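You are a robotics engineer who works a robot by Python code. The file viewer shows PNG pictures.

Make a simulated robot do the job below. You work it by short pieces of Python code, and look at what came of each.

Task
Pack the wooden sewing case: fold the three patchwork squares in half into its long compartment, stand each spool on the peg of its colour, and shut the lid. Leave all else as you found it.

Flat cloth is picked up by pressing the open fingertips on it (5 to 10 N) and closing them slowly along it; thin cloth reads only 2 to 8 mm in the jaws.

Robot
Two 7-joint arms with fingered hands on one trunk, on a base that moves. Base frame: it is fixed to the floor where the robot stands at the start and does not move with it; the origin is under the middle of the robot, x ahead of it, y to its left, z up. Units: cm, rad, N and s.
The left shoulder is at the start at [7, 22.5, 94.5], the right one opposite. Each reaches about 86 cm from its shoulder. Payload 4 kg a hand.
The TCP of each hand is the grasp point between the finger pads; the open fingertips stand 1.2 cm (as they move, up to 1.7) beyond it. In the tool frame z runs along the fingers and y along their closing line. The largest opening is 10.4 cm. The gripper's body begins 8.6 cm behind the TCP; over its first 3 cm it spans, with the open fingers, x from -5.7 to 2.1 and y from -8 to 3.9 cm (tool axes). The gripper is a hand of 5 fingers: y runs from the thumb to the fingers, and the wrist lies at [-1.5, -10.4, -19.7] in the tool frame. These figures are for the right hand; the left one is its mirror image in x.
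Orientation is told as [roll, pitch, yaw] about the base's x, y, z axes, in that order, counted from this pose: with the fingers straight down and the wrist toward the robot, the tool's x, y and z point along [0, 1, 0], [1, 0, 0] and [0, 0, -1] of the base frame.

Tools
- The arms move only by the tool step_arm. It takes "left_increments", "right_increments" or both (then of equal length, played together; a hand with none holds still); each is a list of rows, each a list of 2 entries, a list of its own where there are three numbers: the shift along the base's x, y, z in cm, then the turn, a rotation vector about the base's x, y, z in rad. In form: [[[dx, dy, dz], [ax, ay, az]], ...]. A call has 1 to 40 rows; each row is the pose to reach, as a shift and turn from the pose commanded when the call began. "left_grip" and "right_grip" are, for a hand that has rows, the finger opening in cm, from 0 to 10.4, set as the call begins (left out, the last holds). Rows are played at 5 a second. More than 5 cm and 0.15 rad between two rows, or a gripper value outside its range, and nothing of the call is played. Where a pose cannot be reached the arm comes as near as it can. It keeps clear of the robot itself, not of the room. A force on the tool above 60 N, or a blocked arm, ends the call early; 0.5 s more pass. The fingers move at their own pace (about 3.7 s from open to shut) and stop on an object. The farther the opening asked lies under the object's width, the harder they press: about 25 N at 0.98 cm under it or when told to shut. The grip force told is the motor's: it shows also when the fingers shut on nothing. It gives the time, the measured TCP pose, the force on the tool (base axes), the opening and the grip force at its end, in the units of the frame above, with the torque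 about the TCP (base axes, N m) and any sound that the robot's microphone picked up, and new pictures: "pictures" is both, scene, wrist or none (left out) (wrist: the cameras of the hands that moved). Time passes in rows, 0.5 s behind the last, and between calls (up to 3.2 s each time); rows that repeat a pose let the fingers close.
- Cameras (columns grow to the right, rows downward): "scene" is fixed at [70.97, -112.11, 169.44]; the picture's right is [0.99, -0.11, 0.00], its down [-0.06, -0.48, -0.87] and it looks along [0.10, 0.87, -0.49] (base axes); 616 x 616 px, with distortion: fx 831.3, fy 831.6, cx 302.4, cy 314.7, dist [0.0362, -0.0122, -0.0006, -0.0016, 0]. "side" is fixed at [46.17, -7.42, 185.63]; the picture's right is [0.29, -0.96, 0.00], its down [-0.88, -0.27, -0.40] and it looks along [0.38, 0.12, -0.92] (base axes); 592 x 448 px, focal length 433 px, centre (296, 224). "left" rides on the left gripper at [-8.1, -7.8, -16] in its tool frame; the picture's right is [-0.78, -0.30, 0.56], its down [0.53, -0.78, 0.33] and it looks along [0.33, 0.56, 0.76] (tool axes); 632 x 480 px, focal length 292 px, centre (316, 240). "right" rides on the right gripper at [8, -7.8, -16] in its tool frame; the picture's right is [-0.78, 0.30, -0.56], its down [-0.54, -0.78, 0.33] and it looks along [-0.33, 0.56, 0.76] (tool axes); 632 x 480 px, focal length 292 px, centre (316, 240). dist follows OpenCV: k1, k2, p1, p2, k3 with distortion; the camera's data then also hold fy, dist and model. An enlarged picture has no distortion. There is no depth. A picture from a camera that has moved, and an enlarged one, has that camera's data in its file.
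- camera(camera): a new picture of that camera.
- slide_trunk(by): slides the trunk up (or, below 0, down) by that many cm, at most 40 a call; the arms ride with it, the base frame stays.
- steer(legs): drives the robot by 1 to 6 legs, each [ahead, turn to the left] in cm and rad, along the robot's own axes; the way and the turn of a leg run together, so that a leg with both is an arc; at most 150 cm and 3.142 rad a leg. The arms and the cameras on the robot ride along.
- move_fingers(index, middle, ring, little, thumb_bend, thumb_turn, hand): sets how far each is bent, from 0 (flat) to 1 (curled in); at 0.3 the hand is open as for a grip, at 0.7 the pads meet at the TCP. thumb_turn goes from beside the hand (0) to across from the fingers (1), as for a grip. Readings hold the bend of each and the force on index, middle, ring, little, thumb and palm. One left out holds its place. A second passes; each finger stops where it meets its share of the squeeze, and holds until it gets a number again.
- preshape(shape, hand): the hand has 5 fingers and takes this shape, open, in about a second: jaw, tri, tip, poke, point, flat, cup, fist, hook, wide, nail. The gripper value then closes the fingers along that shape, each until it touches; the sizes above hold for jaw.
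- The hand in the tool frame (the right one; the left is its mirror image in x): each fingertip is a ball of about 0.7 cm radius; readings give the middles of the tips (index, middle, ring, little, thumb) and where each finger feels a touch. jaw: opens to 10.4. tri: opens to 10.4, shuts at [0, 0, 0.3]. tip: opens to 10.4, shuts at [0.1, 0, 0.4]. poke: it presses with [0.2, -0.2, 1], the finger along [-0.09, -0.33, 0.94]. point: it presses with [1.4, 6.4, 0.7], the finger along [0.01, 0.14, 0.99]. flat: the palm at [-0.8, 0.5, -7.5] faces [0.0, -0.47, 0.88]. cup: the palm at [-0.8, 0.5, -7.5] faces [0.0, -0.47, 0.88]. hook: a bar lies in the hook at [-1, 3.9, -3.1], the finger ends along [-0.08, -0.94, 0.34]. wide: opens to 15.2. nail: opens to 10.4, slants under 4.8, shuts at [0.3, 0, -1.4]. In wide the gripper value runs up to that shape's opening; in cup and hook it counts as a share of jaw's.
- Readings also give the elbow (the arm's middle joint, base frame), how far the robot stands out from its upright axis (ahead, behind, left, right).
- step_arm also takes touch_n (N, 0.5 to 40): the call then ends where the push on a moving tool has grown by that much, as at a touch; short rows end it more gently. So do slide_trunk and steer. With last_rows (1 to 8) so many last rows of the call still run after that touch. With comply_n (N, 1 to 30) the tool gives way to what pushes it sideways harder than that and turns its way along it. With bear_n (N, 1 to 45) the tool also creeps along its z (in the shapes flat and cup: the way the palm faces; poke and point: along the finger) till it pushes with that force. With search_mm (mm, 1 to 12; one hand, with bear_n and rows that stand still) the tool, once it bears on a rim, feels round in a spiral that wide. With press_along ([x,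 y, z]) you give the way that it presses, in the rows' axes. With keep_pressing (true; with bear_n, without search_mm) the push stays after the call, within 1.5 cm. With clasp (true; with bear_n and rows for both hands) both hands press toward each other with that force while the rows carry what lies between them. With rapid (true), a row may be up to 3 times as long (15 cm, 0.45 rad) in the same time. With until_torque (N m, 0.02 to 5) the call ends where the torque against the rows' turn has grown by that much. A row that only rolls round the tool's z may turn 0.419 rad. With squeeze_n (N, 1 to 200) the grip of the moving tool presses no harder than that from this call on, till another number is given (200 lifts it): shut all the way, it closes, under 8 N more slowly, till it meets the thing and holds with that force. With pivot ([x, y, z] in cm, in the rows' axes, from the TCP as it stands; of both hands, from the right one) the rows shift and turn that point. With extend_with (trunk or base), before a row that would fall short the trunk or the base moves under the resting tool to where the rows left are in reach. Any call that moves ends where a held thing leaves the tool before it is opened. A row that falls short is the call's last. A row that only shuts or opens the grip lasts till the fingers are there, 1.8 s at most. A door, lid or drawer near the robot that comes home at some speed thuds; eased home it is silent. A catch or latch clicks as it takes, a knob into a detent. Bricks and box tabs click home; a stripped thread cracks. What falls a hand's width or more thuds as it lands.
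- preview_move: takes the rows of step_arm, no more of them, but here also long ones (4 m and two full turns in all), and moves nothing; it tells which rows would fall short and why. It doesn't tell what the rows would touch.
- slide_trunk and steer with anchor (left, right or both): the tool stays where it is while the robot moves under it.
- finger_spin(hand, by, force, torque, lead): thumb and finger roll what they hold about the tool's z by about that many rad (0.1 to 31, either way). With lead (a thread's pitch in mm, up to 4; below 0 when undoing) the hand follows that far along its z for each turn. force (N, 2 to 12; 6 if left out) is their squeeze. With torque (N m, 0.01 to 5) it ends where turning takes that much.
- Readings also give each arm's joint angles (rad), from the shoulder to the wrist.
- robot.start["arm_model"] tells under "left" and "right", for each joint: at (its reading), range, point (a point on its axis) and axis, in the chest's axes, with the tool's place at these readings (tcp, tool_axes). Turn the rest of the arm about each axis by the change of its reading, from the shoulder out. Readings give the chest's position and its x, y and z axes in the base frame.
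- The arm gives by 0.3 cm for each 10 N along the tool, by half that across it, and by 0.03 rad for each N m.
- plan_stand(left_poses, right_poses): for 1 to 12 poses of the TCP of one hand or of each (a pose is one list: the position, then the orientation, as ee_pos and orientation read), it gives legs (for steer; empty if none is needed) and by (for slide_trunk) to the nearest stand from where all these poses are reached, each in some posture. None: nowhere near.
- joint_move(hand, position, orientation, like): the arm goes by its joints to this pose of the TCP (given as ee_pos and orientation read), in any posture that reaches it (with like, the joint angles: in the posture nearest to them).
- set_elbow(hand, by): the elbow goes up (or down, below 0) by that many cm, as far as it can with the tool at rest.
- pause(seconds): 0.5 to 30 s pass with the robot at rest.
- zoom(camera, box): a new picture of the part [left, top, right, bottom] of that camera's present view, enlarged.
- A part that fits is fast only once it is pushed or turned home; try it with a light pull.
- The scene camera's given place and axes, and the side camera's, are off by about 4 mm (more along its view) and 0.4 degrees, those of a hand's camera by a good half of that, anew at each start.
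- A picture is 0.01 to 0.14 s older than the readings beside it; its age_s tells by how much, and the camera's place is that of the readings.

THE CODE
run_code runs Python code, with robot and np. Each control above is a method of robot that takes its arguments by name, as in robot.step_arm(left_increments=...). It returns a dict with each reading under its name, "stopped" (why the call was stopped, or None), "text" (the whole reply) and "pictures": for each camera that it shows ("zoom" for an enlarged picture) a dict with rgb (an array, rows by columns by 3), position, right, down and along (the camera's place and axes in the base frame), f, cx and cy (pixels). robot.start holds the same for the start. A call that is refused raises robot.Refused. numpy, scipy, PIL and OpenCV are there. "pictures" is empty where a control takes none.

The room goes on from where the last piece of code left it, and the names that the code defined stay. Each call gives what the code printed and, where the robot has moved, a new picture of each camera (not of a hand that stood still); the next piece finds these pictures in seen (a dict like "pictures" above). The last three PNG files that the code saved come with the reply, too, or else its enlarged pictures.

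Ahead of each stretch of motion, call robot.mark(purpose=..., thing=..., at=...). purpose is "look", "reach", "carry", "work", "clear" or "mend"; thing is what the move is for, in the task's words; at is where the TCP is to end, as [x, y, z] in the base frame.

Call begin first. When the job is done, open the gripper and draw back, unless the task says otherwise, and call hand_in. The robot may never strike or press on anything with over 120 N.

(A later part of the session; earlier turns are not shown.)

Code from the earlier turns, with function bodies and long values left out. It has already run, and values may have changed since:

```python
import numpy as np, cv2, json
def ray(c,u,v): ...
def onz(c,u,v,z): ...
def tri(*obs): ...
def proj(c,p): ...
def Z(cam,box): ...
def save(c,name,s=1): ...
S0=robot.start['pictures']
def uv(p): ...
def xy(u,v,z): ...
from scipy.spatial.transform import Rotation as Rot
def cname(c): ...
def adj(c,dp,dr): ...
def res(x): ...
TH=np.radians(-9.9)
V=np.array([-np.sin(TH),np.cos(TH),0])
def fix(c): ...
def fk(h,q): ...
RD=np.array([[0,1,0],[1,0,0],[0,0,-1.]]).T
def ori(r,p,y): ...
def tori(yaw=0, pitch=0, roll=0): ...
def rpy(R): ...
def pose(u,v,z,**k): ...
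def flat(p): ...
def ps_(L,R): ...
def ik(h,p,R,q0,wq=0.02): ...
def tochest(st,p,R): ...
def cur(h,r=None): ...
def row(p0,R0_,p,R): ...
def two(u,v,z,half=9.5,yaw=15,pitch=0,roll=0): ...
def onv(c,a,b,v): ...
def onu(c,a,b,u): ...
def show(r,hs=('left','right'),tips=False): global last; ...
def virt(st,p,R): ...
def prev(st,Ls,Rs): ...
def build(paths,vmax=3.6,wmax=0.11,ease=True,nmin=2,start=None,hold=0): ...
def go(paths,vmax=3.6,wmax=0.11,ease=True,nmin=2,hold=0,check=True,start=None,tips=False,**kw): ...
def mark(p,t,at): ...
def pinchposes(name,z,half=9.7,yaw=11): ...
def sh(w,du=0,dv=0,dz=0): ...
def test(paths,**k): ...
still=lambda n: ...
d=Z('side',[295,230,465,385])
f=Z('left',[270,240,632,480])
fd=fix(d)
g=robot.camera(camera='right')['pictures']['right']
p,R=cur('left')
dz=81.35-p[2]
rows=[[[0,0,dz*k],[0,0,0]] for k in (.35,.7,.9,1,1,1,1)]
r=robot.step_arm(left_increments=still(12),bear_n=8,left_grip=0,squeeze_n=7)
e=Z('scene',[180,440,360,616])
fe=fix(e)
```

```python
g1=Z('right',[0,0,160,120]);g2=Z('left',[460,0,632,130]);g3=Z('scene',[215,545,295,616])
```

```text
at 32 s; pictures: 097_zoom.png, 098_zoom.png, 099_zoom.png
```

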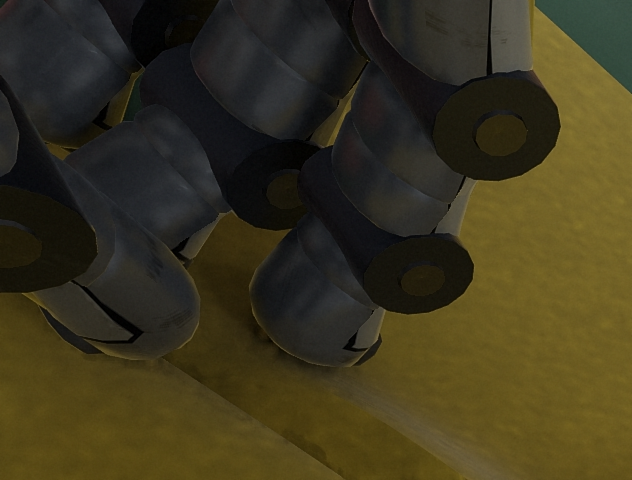

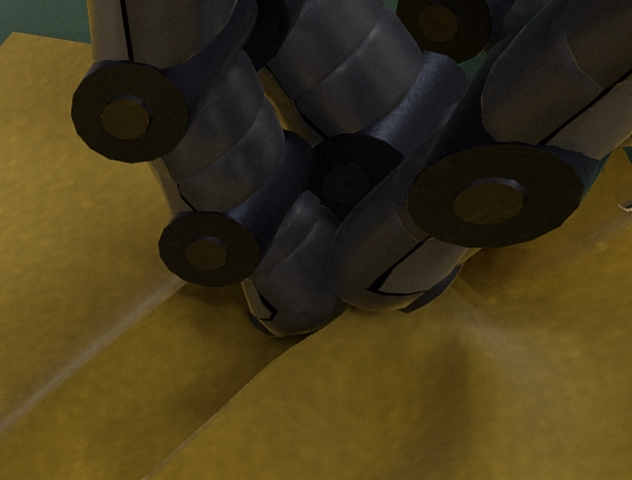

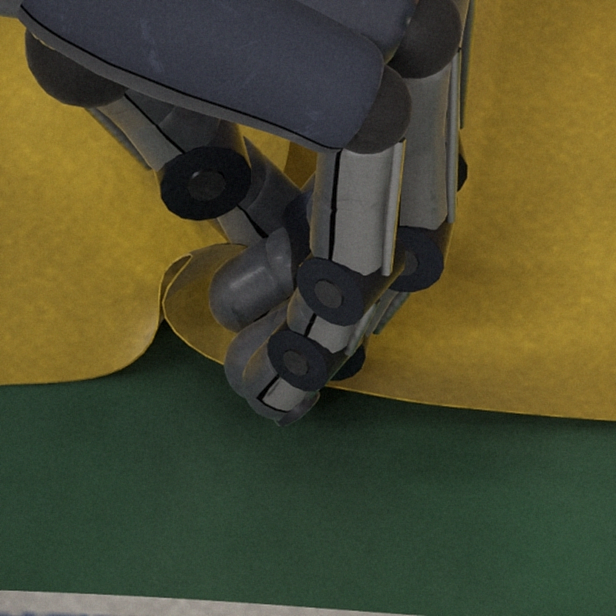

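```python
mark('carry','yellow patchwork square',xy(79,-15,85.2))
pl,Rl=cur('left');pr_,Rr=cur('right')
r=go({'left':[(pl+xy(1.8,0,4),Rl)],'right':[(pr_+xy(1.8,0,4),Rr)]},vmax=1.2,tips=True)
e=Z('scene',[180,440,360,616]);fe=fix(e)
```

```text
t 32.9 stopped stopped in row 4 (left hand): the held thing left the tool; the commanded pose is now the measured one
  left uvz [78.35  3.78 82.99] rpy [  0.     0.11 -13.59] F [-0.1, 1.0, -0.2] w 0.0 gf 0.0 ff [0.0, 0.0, 0.0, 0.0, 0.0, 0.1] elb [69.49 38.62 99.9 ]
    tips [[-0.65, 0.68, 0.38], [1.13, 0.04, 0.4], [2.77, 0.03, 0.09], [4.32, 0.27, -1.18], [-0.12, -0.78, 0.23]] q [0.99, 0.681, -1.489, 2.393, 0.415, -1.581, 1.374]
  right uvz [ 78.   -15.08  83.15] rpy [0.   0.11 8.18] F [-0.2, 0.8, -0.6] w 0.17 gf 24.9 ff [0.0, 0.2, 0.0, 0.0, 0.0, 0.0] elb [ 65.69 -48.93 100.1 ]
    tips [[0.69, 1.12, 0.45], [-0.92, -0.33, 0.21], [-2.78, -0.06, 0.0], [-4.23, 0.18, -1.22], [0.46, 0.21, -0.23]] q [0.895, 0.84, -1.395, 2.466, 0.394, -1.576, 1.368]
at 33 s; pictures: scene, right, left, side, 102_zoom.png
```

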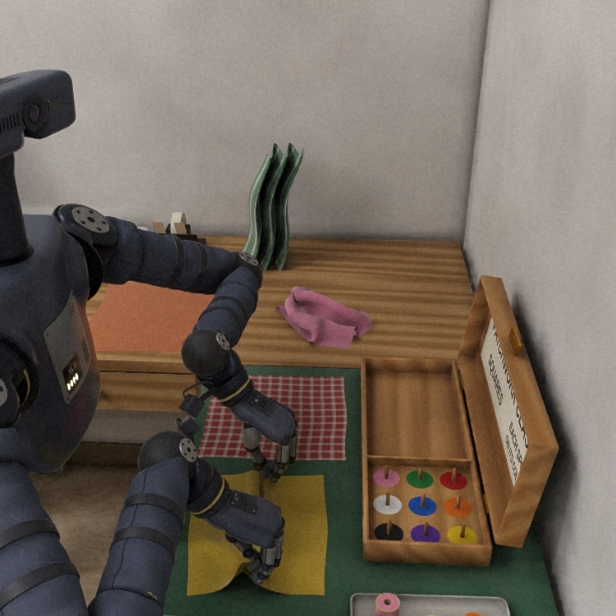

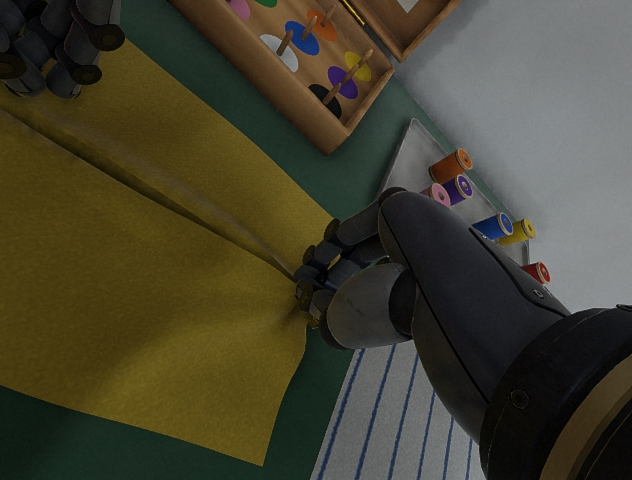

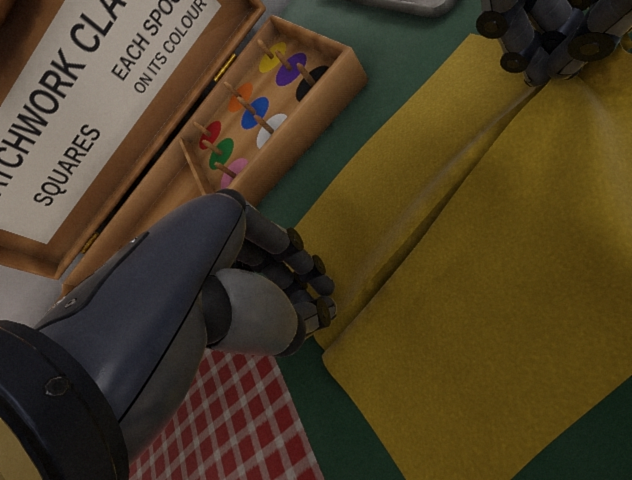

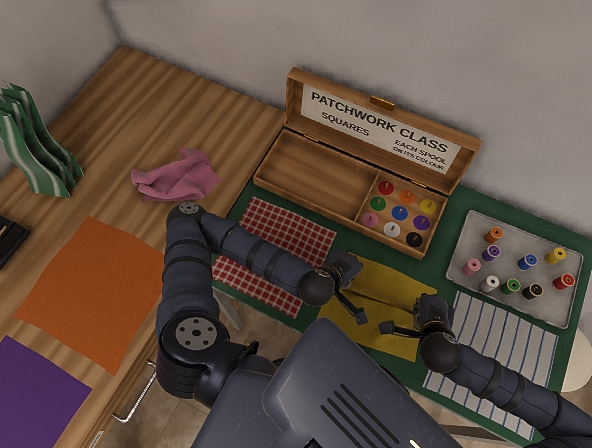

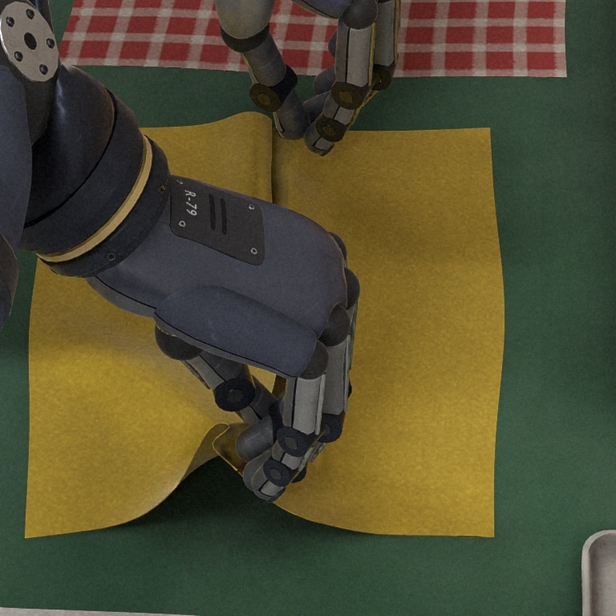

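```python
def camfrom(h,p,R):
    c0=S0[h];p0,R0_=cur(h,robot.start);c=dict(c0);M=R@R0_.T
    c['position']=p+M@(c0['position']-p0)
    for k in('right','down','along'): c[k]=M@c0[k]
    return c
def T_(u,v,z,r,p,y): return xy(u,v,z),Rot.from_euler('z',TH).as_matrix()@Rot.from_euler('xyz',[r,p,y],degrees=True).as_matrix()@RD
for lab,T,pts in [('pressed',T_(77.93,4.21,81.21,.11,-.4,-13.59),[(478,480),(632,385),(372,478),(262,200)]),
  ('closed1',T_(77.98,4.31,81.2,0,-.11,-13.48),[(520,480),(632,398),(388,478),(264,210)]),
  ('hover2',T_(77.36,3.77,83.85,.11,.11,-13.59),[(470,480),(632,350),(404,478)]),
  ('closed2',T_(77.52,3.7,81.22,-.11,-.52,-13.48),[(477,480),(632,368),(374,478)]),
  ('now',T_(78.35,3.78,82.99,0,.11,-13.59),[(513,480),(632,376),(403,478)])]:
    c=camfrom('left',*T);print(lab,[uv(onz(c,*p,80)) for p in pts])
print('FL now',uv(onz(fe,490,128,80)),'FR',uv(onz(fe,495,536,80)),'NR',uv(onz(fe,25,537,80)))
h1=Z('left',[280,220,480,420]);h2=Z('right',[0,40,320,330]);h3=Z('scene',[215,455,305,520])
```

```text
pressed [array([66.62,  3.32, 80.  ]), array([66.39, -3.88, 80.  ]), array([68.89,  7.88, 80.  ]), array([91.03,  4.68, 80.  ])]
closed1 [array([65.97,  1.94, 80.  ]), array([66.15, -3.44, 80.  ]), array([68.54,  7.18, 80.  ]), array([89.74,  5.15, 80.  ])]
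hover2 [array([65.88,  4.03, 80.  ]), array([66.38, -5.85, 80.  ]), array([67.48,  7.17, 80.  ])]
closed2 [array([66.23,  2.82, 80.  ]), array([66.38, -4.91, 80.  ]), array([68.42,  7.24, 80.  ])]
now [array([66.16,  2.07, 80.  ]), array([66.77, -4.84, 80.  ]), array([68.52,  6.82, 80.  ])]
FL now [86.79  7.38 80.  ] FR [ 87.82 -17.48  80.  ] NR [ 69.  -18.6  80. ]
at 33 s; pictures: 104_zoom.png, 105_zoom.png, 106_zoom.png
```

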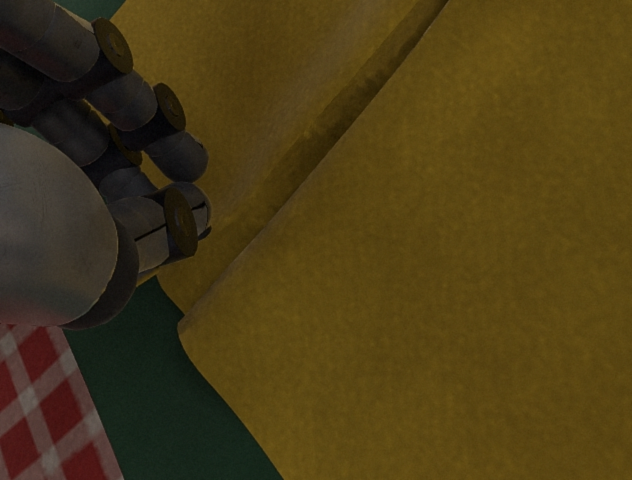

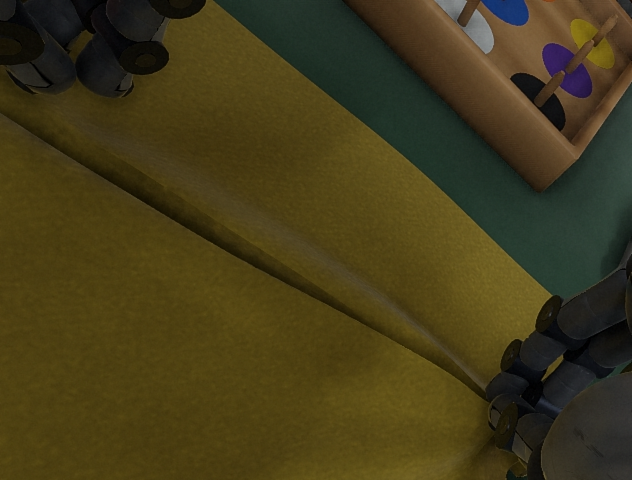

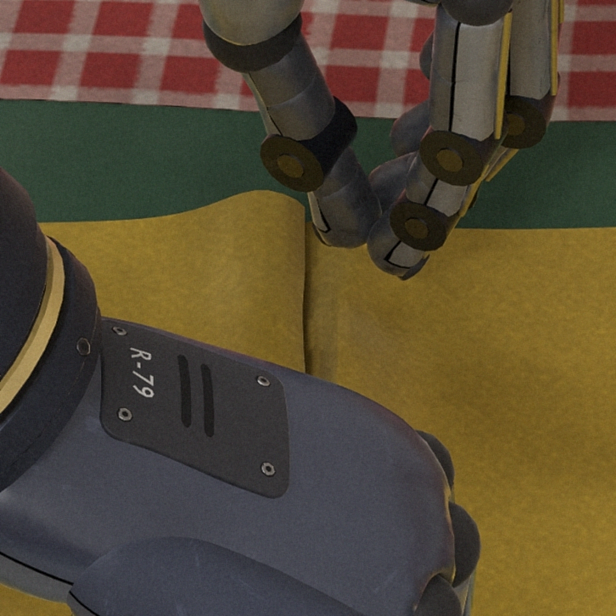

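```python
mark('mend','yellow patchwork square',xy(84.3,3.5,81.2))
p,R=cur('left')
r=go({'left':[(xy(80.0,3.5,82.6),R),(xy(80.5,3.5,81.25),R)]},vmax=1.2)
rows=[[[float(a) for a in xy(d,0,0)],[0,0,0]] for d in (0,0,0.4,1.2,2.0,2.8,3.5,3.9)]
r=robot.step_arm(left_increments=rows,bear_n=6);show(r,tips=True)
e=Z('scene',[180,440,360,616]);fe=fix(e)
```

```text
t 34.5 stopped None
  left uvz [80.46  3.44 81.28] rpy [  0.11   0.11 -13.59] F [0.1, -0.3, 3.3] w 0.0 gf 6.9 ff [0.0, 0.0, 0.0, 0.0, 0.1, 0.1] elb [69.45 38.31 99.4 ]
t 36.4 stopped None
  left uvz [84.21  3.47 81.21] rpy [ -0.11   0.23 -13.71] F [-4.2, 0.5, 6.7] w 0.0 gf 6.9 ff [0.0, 0.1, 0.0, 0.1, 0.0, 0.0] elb [ 69.99  38.1  100.  ]
    tips [[-0.6, 0.36, 0.41], [1.05, -0.11, 0.46], [2.77, 0.09, 0.12], [4.31, 0.18, -1.21], [-0.1, -0.51, 0.37]] q [1.002, 0.665, -1.449, 2.189, 0.463, -1.424, 1.267]
  right uvz [ 77.94 -15.12  83.16] rpy [0.   0.   8.12] F [0.1, 1.0, -1.3] w 0.17 gf 24.8 ff [0.1, 0.1, 0.0, 0.1, 0.0, 0.0] elb [ 65.69 -48.93 100.1 ]
    tips [[0.69, 1.12, 0.45], [-0.92, -0.33, 0.21], [-2.78, -0.06, 0.0], [-4.23, 0.18, -1.22], [0.46, 0.21, -0.23]] q [0.895, 0.84, -1.396, 2.466, 0.393, -1.576, 1.37]
at 36 s; pictures: scene, left, side, 110_zoom.png
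```

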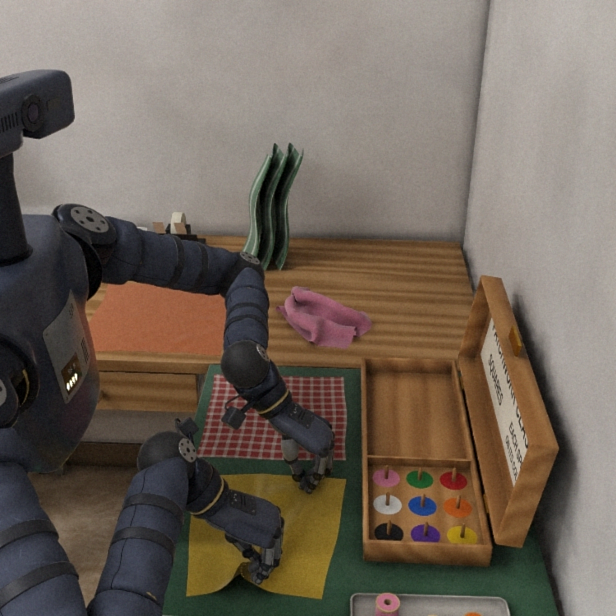

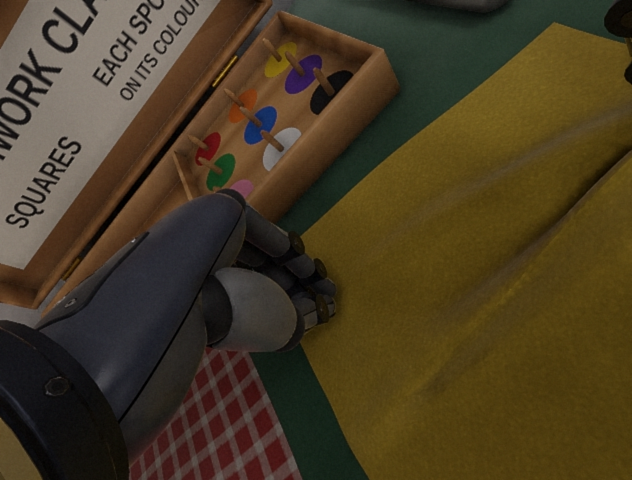

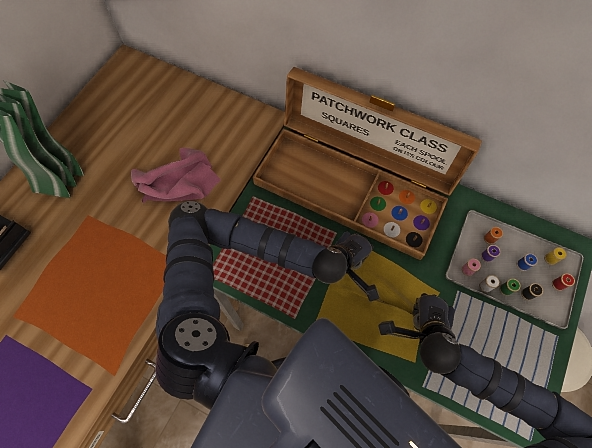

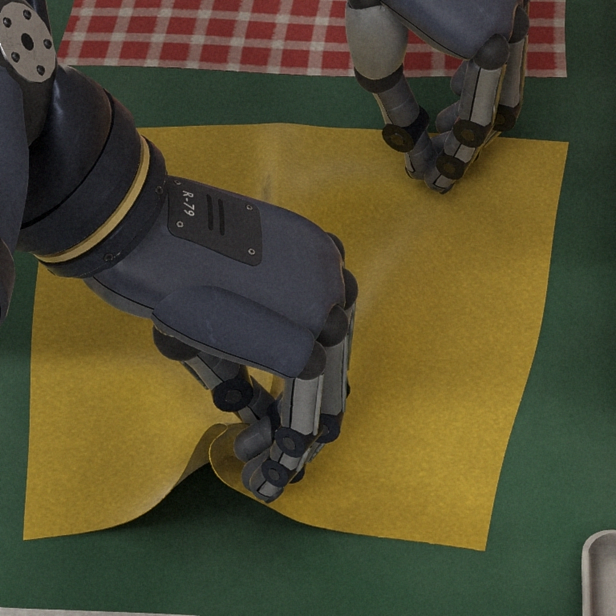

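```python
print('FL',uv(onz(fe,568,142,80)))
mark('mend','yellow patchwork square',xy(78,3.9,81.2))
p,R=cur('left');Rt=tori(yaw=-12,pitch=2)
inc=build({'left':[(p+xy(-1,0,1.3),R),(xy(79,3.9,82.6),Rt),(xy(78.0,3.9,81.8),Rt)]},vmax=1.0,ease=False,hold=2)
r=robot.step_arm(**inc,left_grip=5.6);show(r,hs=['left'],tips=True)
r=robot.step_arm(left_increments=[[[0,0,-0.5],[0,0,0]]]*6,bear_n=8);show(r,hs=['left'],tips=True);print(r['left_moment'])
e=Z('scene',[180,440,360,616]);fe=fix(e);g1=Z('right',[0,0,200,150])
```

```text
FL [90.52  6.58 80.  ]
t 38.5 stopped None
  left uvz [78.19  3.91 81.59] rpy [  0.11  -2.29 -11.99] F [1.9, -1.7, 1.1] w 5.56 gf 0.1 ff [0.0, 0.0, 0.0, 0.1, 0.0, 0.0] elb [68.57 38.67 98.5 ]
    tips [[-0.57, 3.5, 0.43], [1.04, 3.5, 0.41], [2.88, 3.47, 0.02], [4.32, 3.71, -1.21], [0.01, -3.68, 0.21]] q [0.934, 0.684, -1.517, 2.393, 0.295, -1.581, 1.405]
t 40.0 stopped None
  left uvz [78.19  3.87 81.34] rpy [  0.    -2.01 -11.99] F [0.7, 1.6, 8.3] w 5.63 gf 0.1 ff [0.0, 0.1, 0.2, 0.0, 2.4, 0.0] elb [68.47 38.65 98.4 ]
    tips [[-0.57, 3.5, 0.43], [1.04, 3.5, 0.41], [2.88, 3.47, 0.02], [4.32, 3.71, -1.21], [0.11, -3.61, 0.31]] q [0.929, 0.684, -1.515, 2.384, 0.297, -1.574, 1.401]
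[0.14, 0.44, -0.16]
at 40 s; pictures: scene, left, side, 114_zoom.png, 115_zoom.png
```

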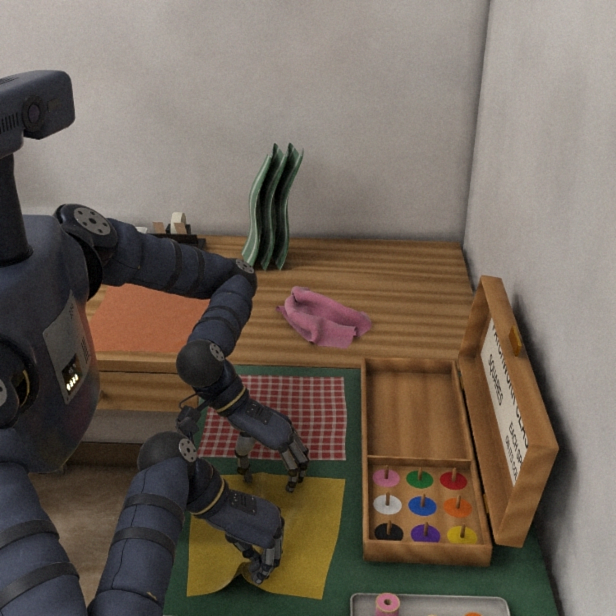

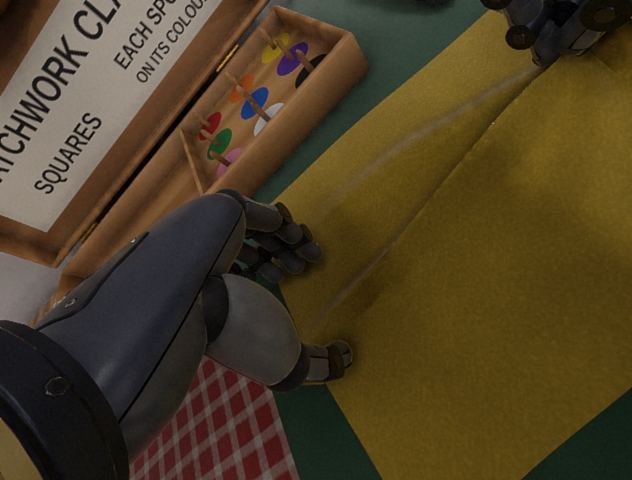

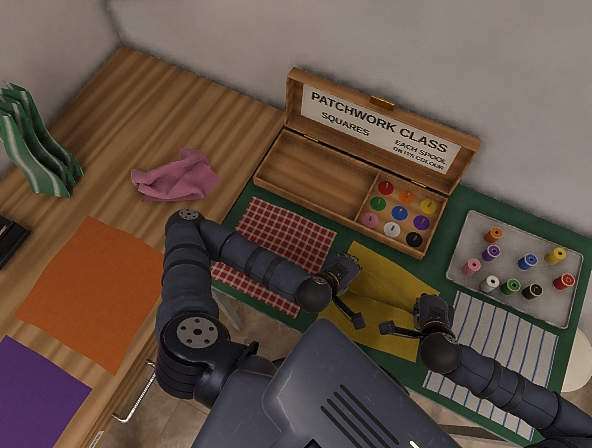

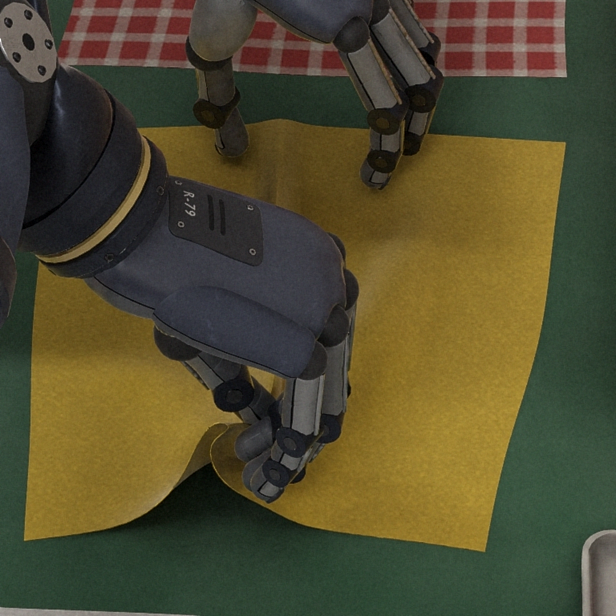

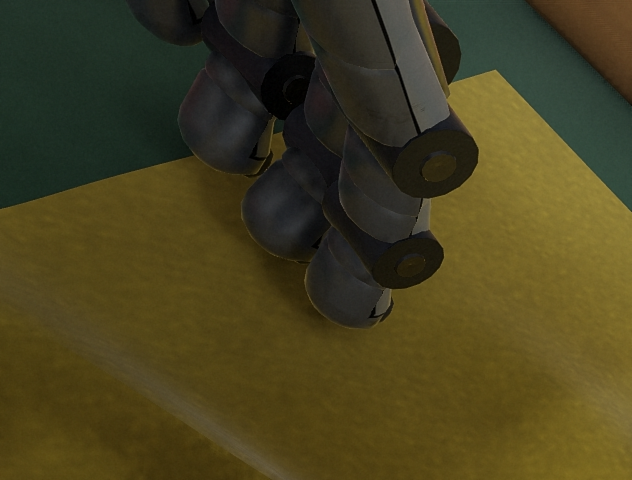

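```python
w=[float(a) for a in V*np.radians(0.7)]
r=robot.step_arm(left_increments=[[[0,0,-0.05],w]]*5,bear_n=9,left_grip=3.0,squeeze_n=7);show(r,hs=['left'],tips=True);print(r['left_moment'])
e=Z('scene',[180,440,360,616]);fe=fix(e);g1=Z('right',[0,0,200,150]);c=robot.camera(camera='left')['pictures']['left']
```

```text
t 41.5 stopped None
  left uvz [78.13  3.86 81.3 ] rpy [ -0.29  -1.38 -12.1 ] F [-0.8, 0.3, 10.2] w 2.9 gf 0.0 ff [0.0, 0.1, 0.0, 0.0, 5.1, 0.0] elb [68.46 38.75 98.5 ]
    tips [[-0.66, 2.2, 0.35], [1.18, 2.21, 0.33], [2.74, 2.14, 0.14], [4.29, 2.35, -1.25], [-0.02, -2.38, 0.41]] q [0.929, 0.686, -1.51, 2.382, 0.312, -1.567, 1.398]
[0.18, 0.59, -0.11]
at 42 s; pictures: scene, left, side, 118_zoom.png, 119_zoom.png
```

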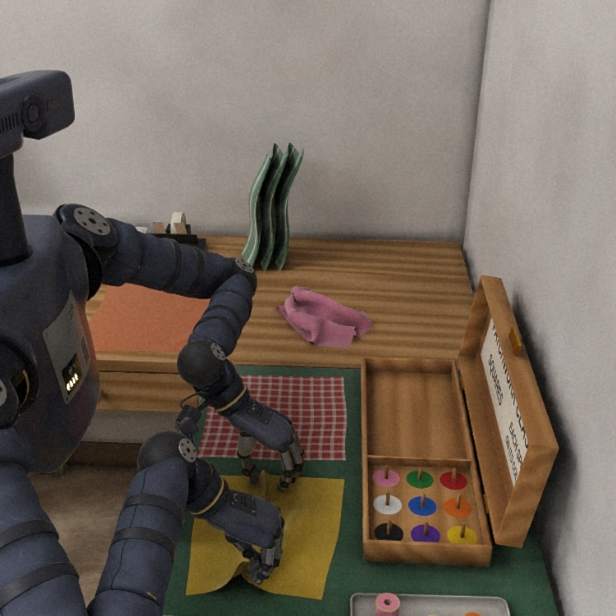

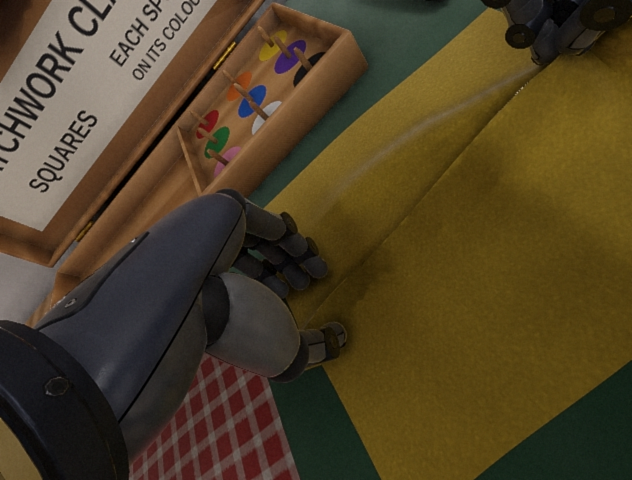

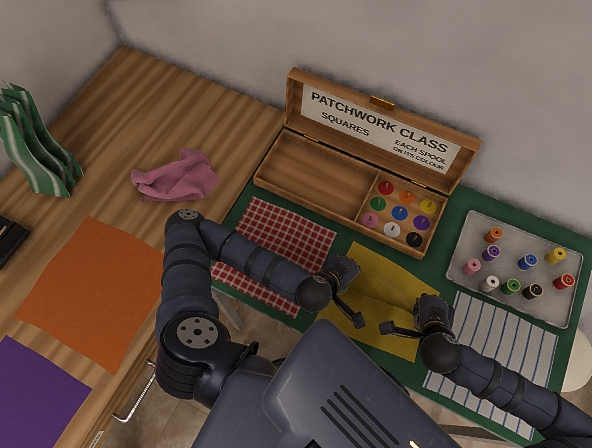

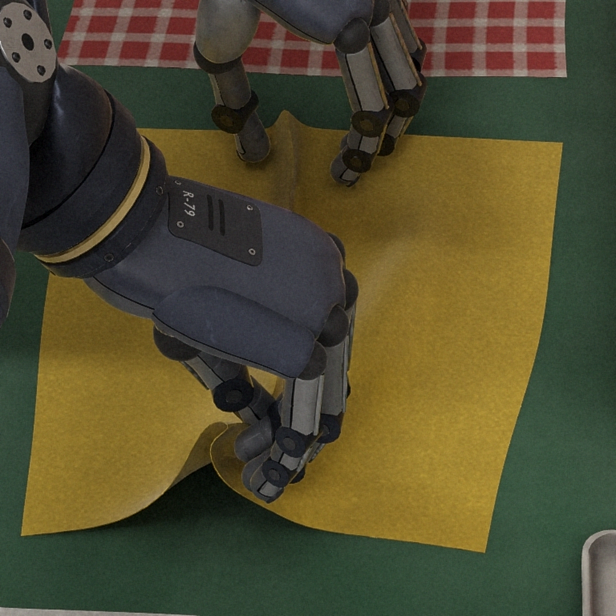

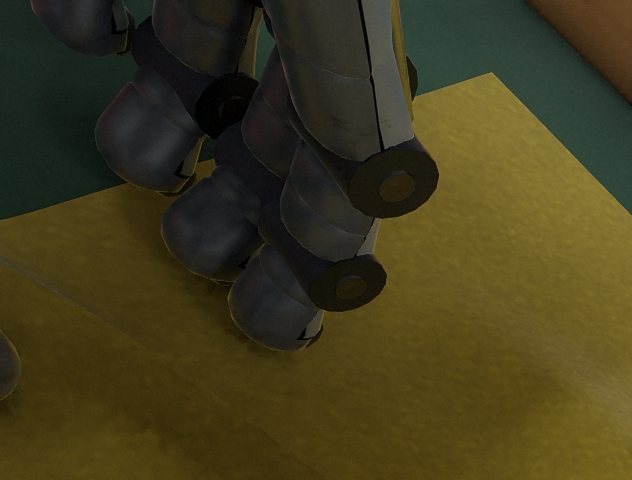

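```python
w=[float(a) for a in V*np.radians(1.5)]
r=robot.step_arm(left_increments=[[[0,0,-0.1],w]]*8,bear_n=9,left_grip=0,squeeze_n=7);show(r,hs=['left'],tips=True);print(r['left_moment'])
e=Z('scene',[180,440,360,616]);fe=fix(e);g1=Z('right',[0,0,200,150]);c=Z('left',[212,180,432,400])
```

```text
t 43.5 stopped None
  left uvz [77.97  3.82 81.35] rpy [ -0.4    0.17 -12.33] F [-3.6, -0.4, 8.4] w 0.0 gf 6.7 ff [0.1, 0.0, 0.0, 0.0, 6.4, 0.0] elb [68.69 38.58 98.6 ]
    tips [[-0.56, 0.02, 0.31], [1.11, -0.07, 0.38], [2.82, -0.1, 0.13], [4.27, 0.13, -1.2], [0.11, -1.11, 0.46]] q [0.935, 0.682, -1.496, 2.374, 0.36, -1.569, 1.388]
[0.2, 0.17, -0.01]
at 44 s; pictures: scene, left, side, 123_zoom.png, 124_zoom.png, 125_zoom.png
```

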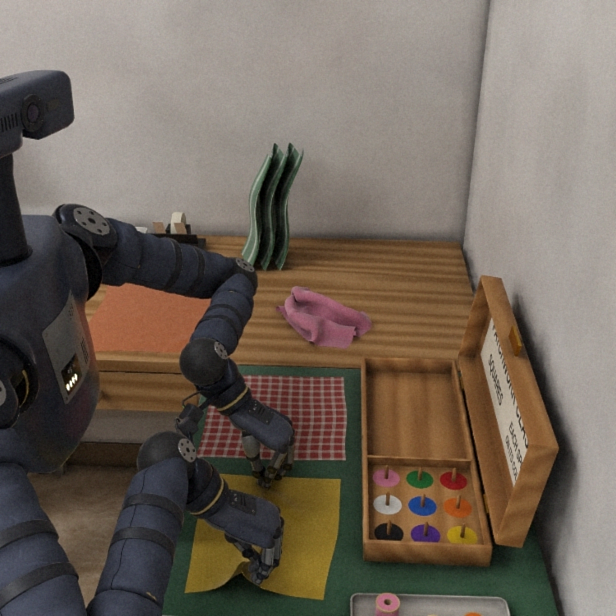

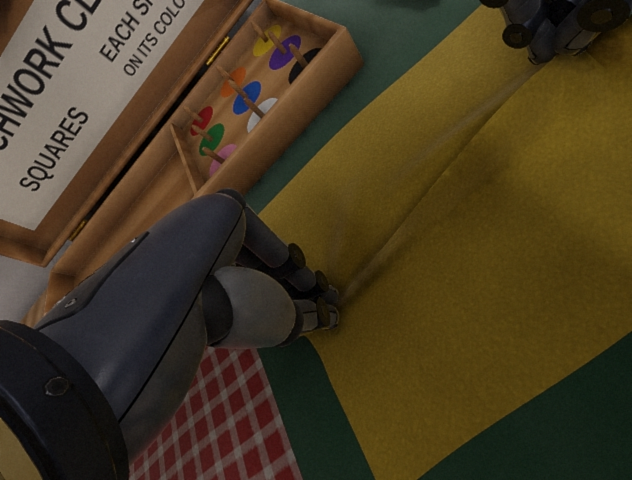

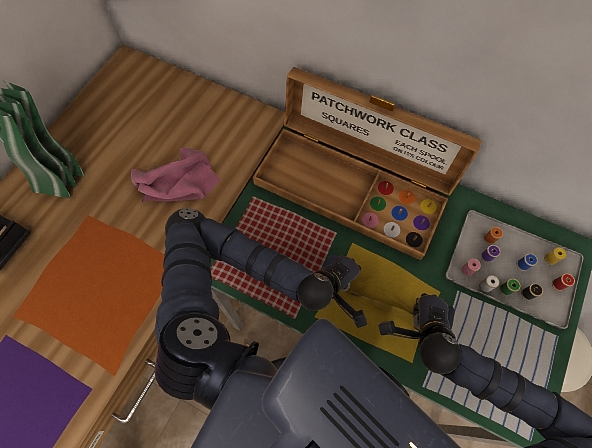

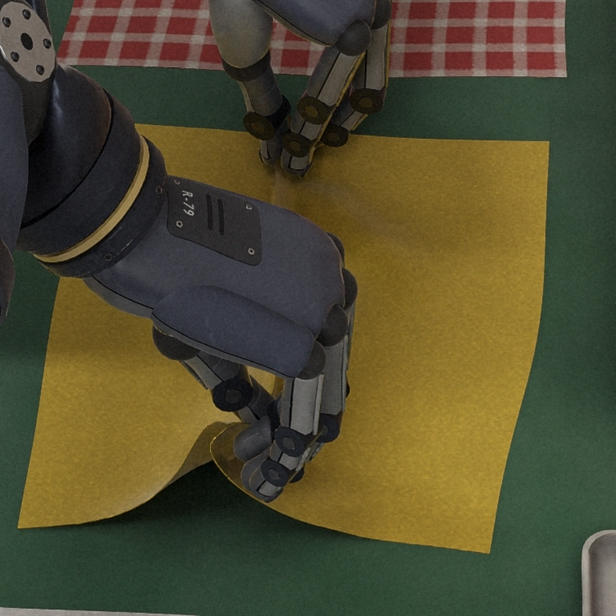

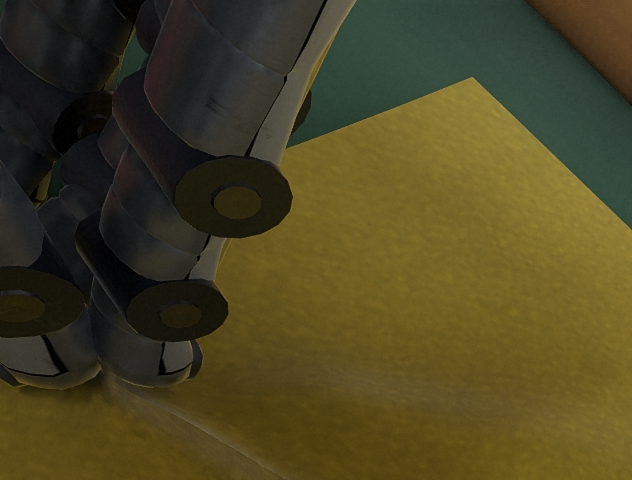

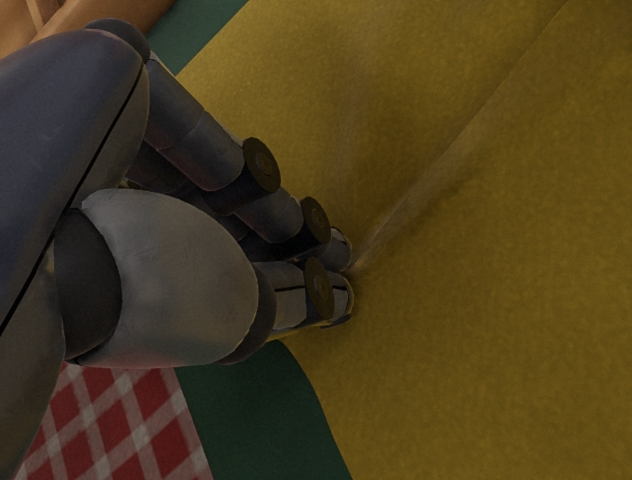

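```python
mark('carry','yellow patchwork square',xy(78.8,3.8,83.2))
p,R=cur('left')
r=go({'left':[(p+xy(0.6,0,1.9),R)]},vmax=0.6,tips=True)
e=Z('scene',[180,440,360,616]);fe=fix(e);g1=Z('right',[0,0,200,150]);c=Z('left',[212,180,432,400])
```

```text
t 45.2 stopped None
  left uvz [78.75  3.93 82.92] rpy [ -0.17   0.   -12.22] F [-0.1, 0.1, -0.6] w 0.0 gf 6.8 ff [0.0, 0.0, 0.0, 0.0, 0.1, 0.1] elb [69.2  38.57 99.3 ]
    tips [[-0.56, 0.02, 0.31], [1.22, -0.09, 0.33], [2.82, -0.1, 0.13], [4.27, 0.13, -1.2], [0.03, -1.0, 0.47]] q [0.965, 0.681, -1.459, 2.384, 0.408, -1.593, 1.372]
at 45 s; pictures: scene, left, side, 129_zoom.png, 130_zoom.png, 131_zoom.png
```

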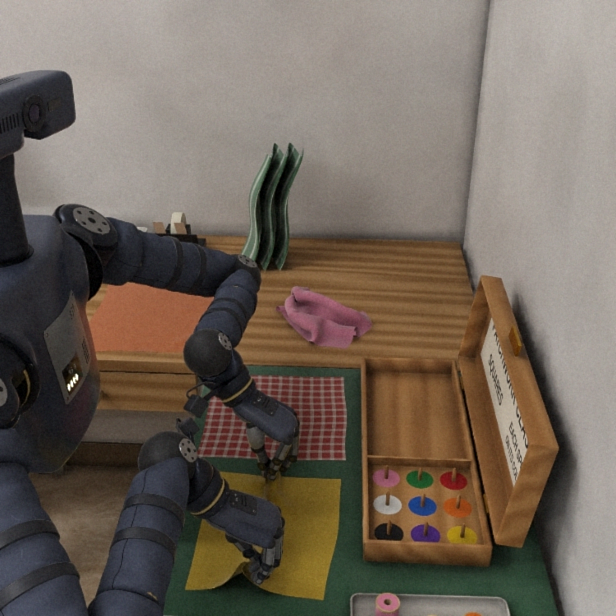

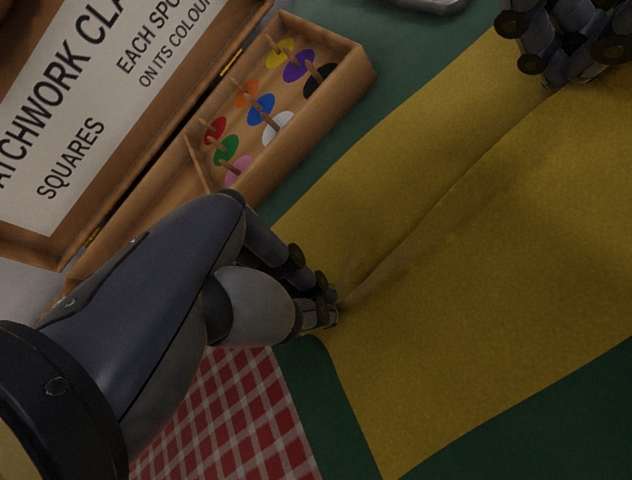

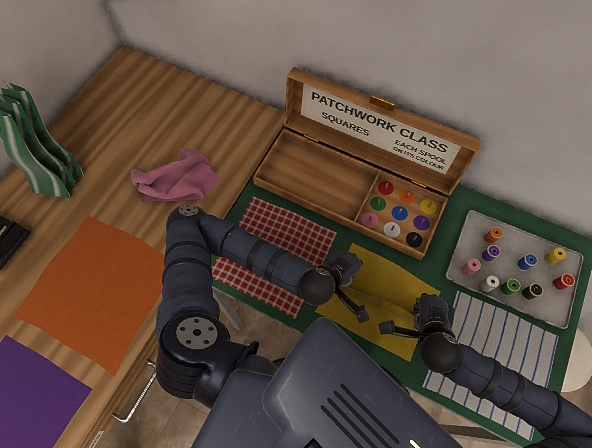

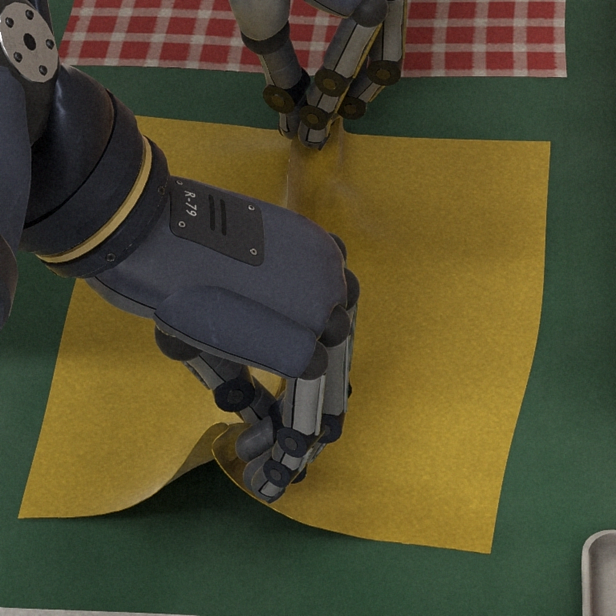

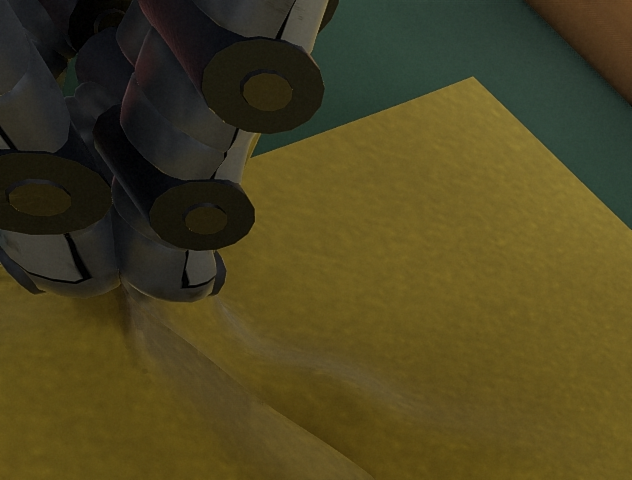

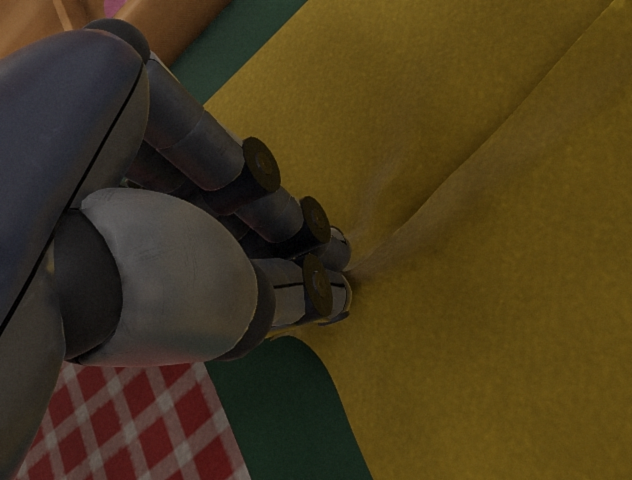

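```python
mark('carry','yellow patchwork square',xy(80,-15,87.2))
pl,Rl=cur('left');pr_,Rr=cur('right')
r=go({'left':[(xy(80.6,3.93,87.0),Rl)],'right':[(xy(79.8,-15.12,87.2),Rr)]},vmax=1.2,tips=True)
e=Z('scene',[180,440,360,616]);fe=fix(e);d=Z('side',[295,230,465,385]);fd=fix(d)
```

```text
t 47.0 stopped None
  left uvz [80.6   3.96 87.04] rpy [ -0.23   0.   -12.1 ] F [1.8, 0.0, 0.3] w 0.0 gf 7.2 ff [0.0, 0.0, 0.1, 0.1, 0.0, 0.1] elb [ 70.57  38.3  101.2 ]
    tips [[-0.56, 0.02, 0.31], [1.22, -0.09, 0.33], [2.82, -0.1, 0.13], [4.27, 0.13, -1.2], [0.03, -1.0, 0.47]] q [1.047, 0.668, -1.358, 2.382, 0.559, -1.639, 1.328]
  right uvz [ 79.77 -15.09  87.24] rpy [0.   0.11 8.12] F [2.6, -0.7, -1.3] w 0.17 gf 25.2 ff [0.0, 0.0, 0.0, 0.0, 0.1, 0.0] elb [ 67.25 -48.56 101.8 ]
    tips [[0.69, 1.12, 0.45], [-0.92, -0.33, 0.21], [-2.78, -0.06, 0.0], [-4.23, 0.18, -1.22], [0.46, 0.21, -0.23]] q [0.988, 0.824, -1.295, 2.468, 0.559, -1.632, 1.33]
at 47 s; pictures: scene, right, left, side, 135_zoom.png, 136_zoom.png
```

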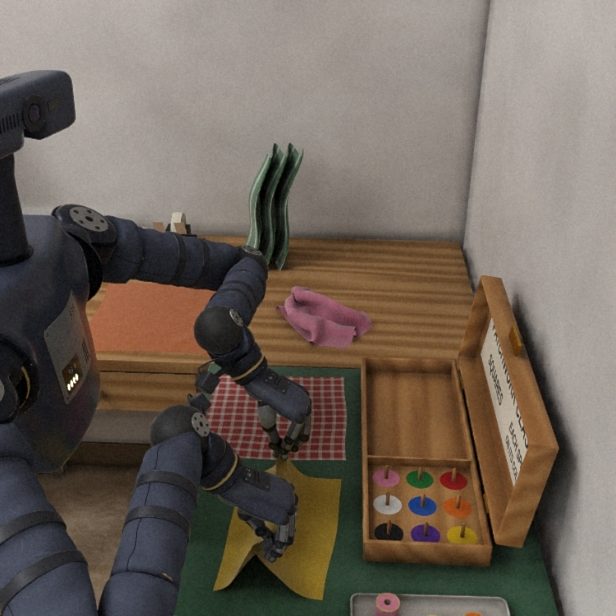

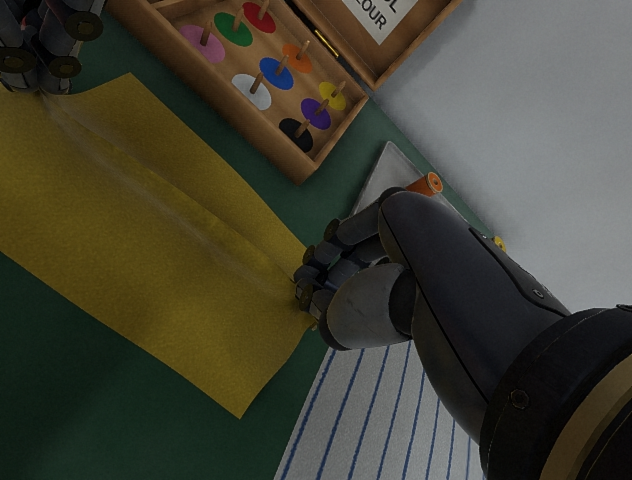

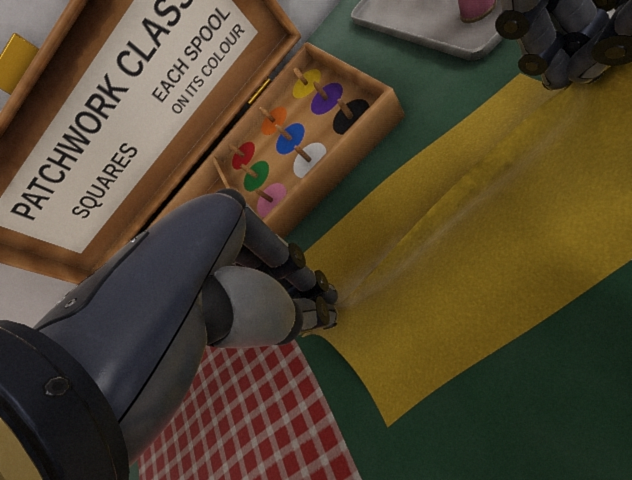

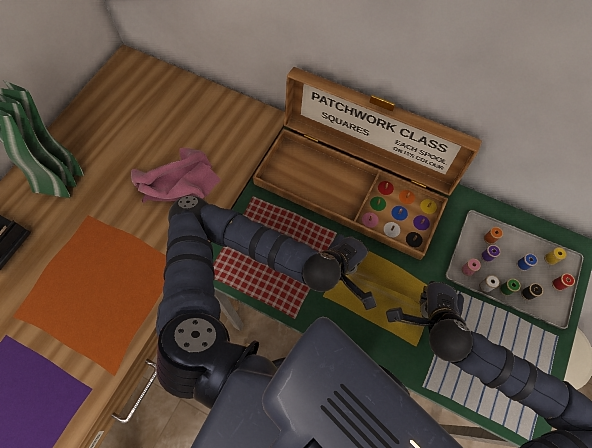

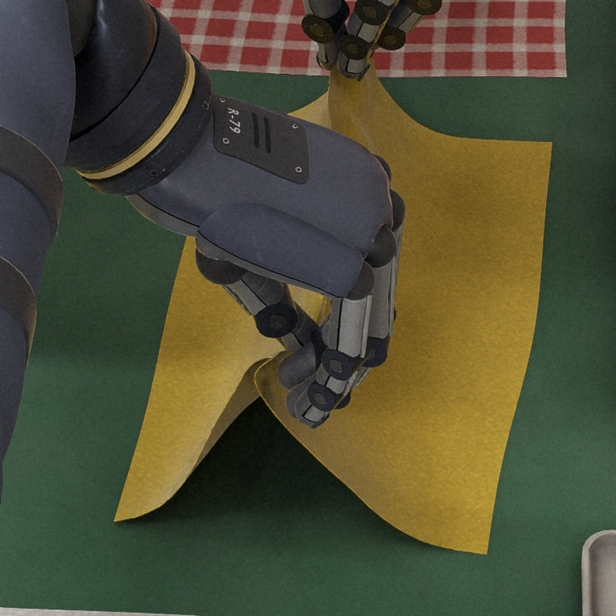

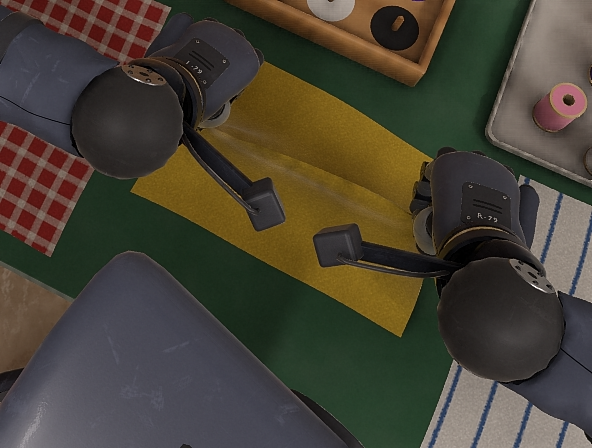

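```python
print('NL',uv(onz(fd,131,193,80)),uv(onz(seen['left'],388,427,80)),'NR',uv(onz(fd,402,337,80)),uv(onz(fe,114,521,80)),uv(onz(seen['right'],240,419,80)))
print('FL',uv(onz(fe,552,142,80)),'FR',uv(onz(fe,487,554,80)))
def arc(P): P=np.array(P);return np.linalg.norm(np.diff(P,axis=0),axis=1).sum()
near=[(114,521),(160,508),(195,465),(230,420),(258,392),(254,373),(262,363)]
far=[(262,363),(254,378),(265,402),(300,440),(350,485),(400,528),(440,547),(487,554)]
for v in (-17.8,):
    print([uv(onv(fe,*p,v)) for p in near],arc([onv(fe,*p,v) for p in near]))
    print([uv(onv(fe,*p,v)) for p in far],arc([onv(fe,*p,v) for p in far]))
farL=[(372,66),(385,92),(410,118),(445,135),(490,141),(552,142)]
print([uv(onv(fe,*p,6.7)) for p in farL],arc([onv(fe,*p,6.7) for p in farL]))
g3=Z('scene',[225,510,305,590]);g1=Z('right',[0,30,200,180]);g2=Z('left',[270,250,420,440])
```

```text
NL [73.2   7.22 80.  ] [73.21  7.78 80.  ] NR [ 72.48 -17.74  80.  ] [ 72.44 -17.58  80.  ] [ 72.32 -17.79  80.  ]
FL [89.76  6.53 80.  ] FR [ 87.53 -18.42  80.  ]
[array([ 72.49, -17.8 ,  80.25]), array([ 74.39, -17.8 ,  81.1 ]), array([ 75.89, -17.8 ,  83.58]), array([ 77.36, -17.8 ,  86.12]), array([ 78.5 , -17.8 ,  87.69]), array([ 78.38, -17.8 ,  88.68]), array([ 78.7 , -17.8 ,  89.23])] 11.498891363424717
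[array([ 78.7 , -17.8 ,  89.23]), array([ 78.37, -17.8 ,  88.42]), array([ 78.76, -17.8 ,  87.17]), array([ 80.09, -17.8 ,  85.2 ]), array([ 82.04, -17.8 ,  82.85]), array([ 84.02, -17.8 ,  80.56]), array([ 85.63, -17.8 ,  79.59]), array([ 87.52, -17.8 ,  79.31])] 14.429881156110122
[array([81.22,  6.7 , 84.05]), array([81.82,  6.7 , 82.52]), array([83. ,  6.7, 81. ]), array([84.67,  6.7 , 80.04]), array([86.81,  6.7 , 79.78]), array([89.76,  6.7 , 79.86])] 10.600468614405312
at 48 s; pictures: 138_zoom.png, 139_zoom.png, 140_zoom.png
```

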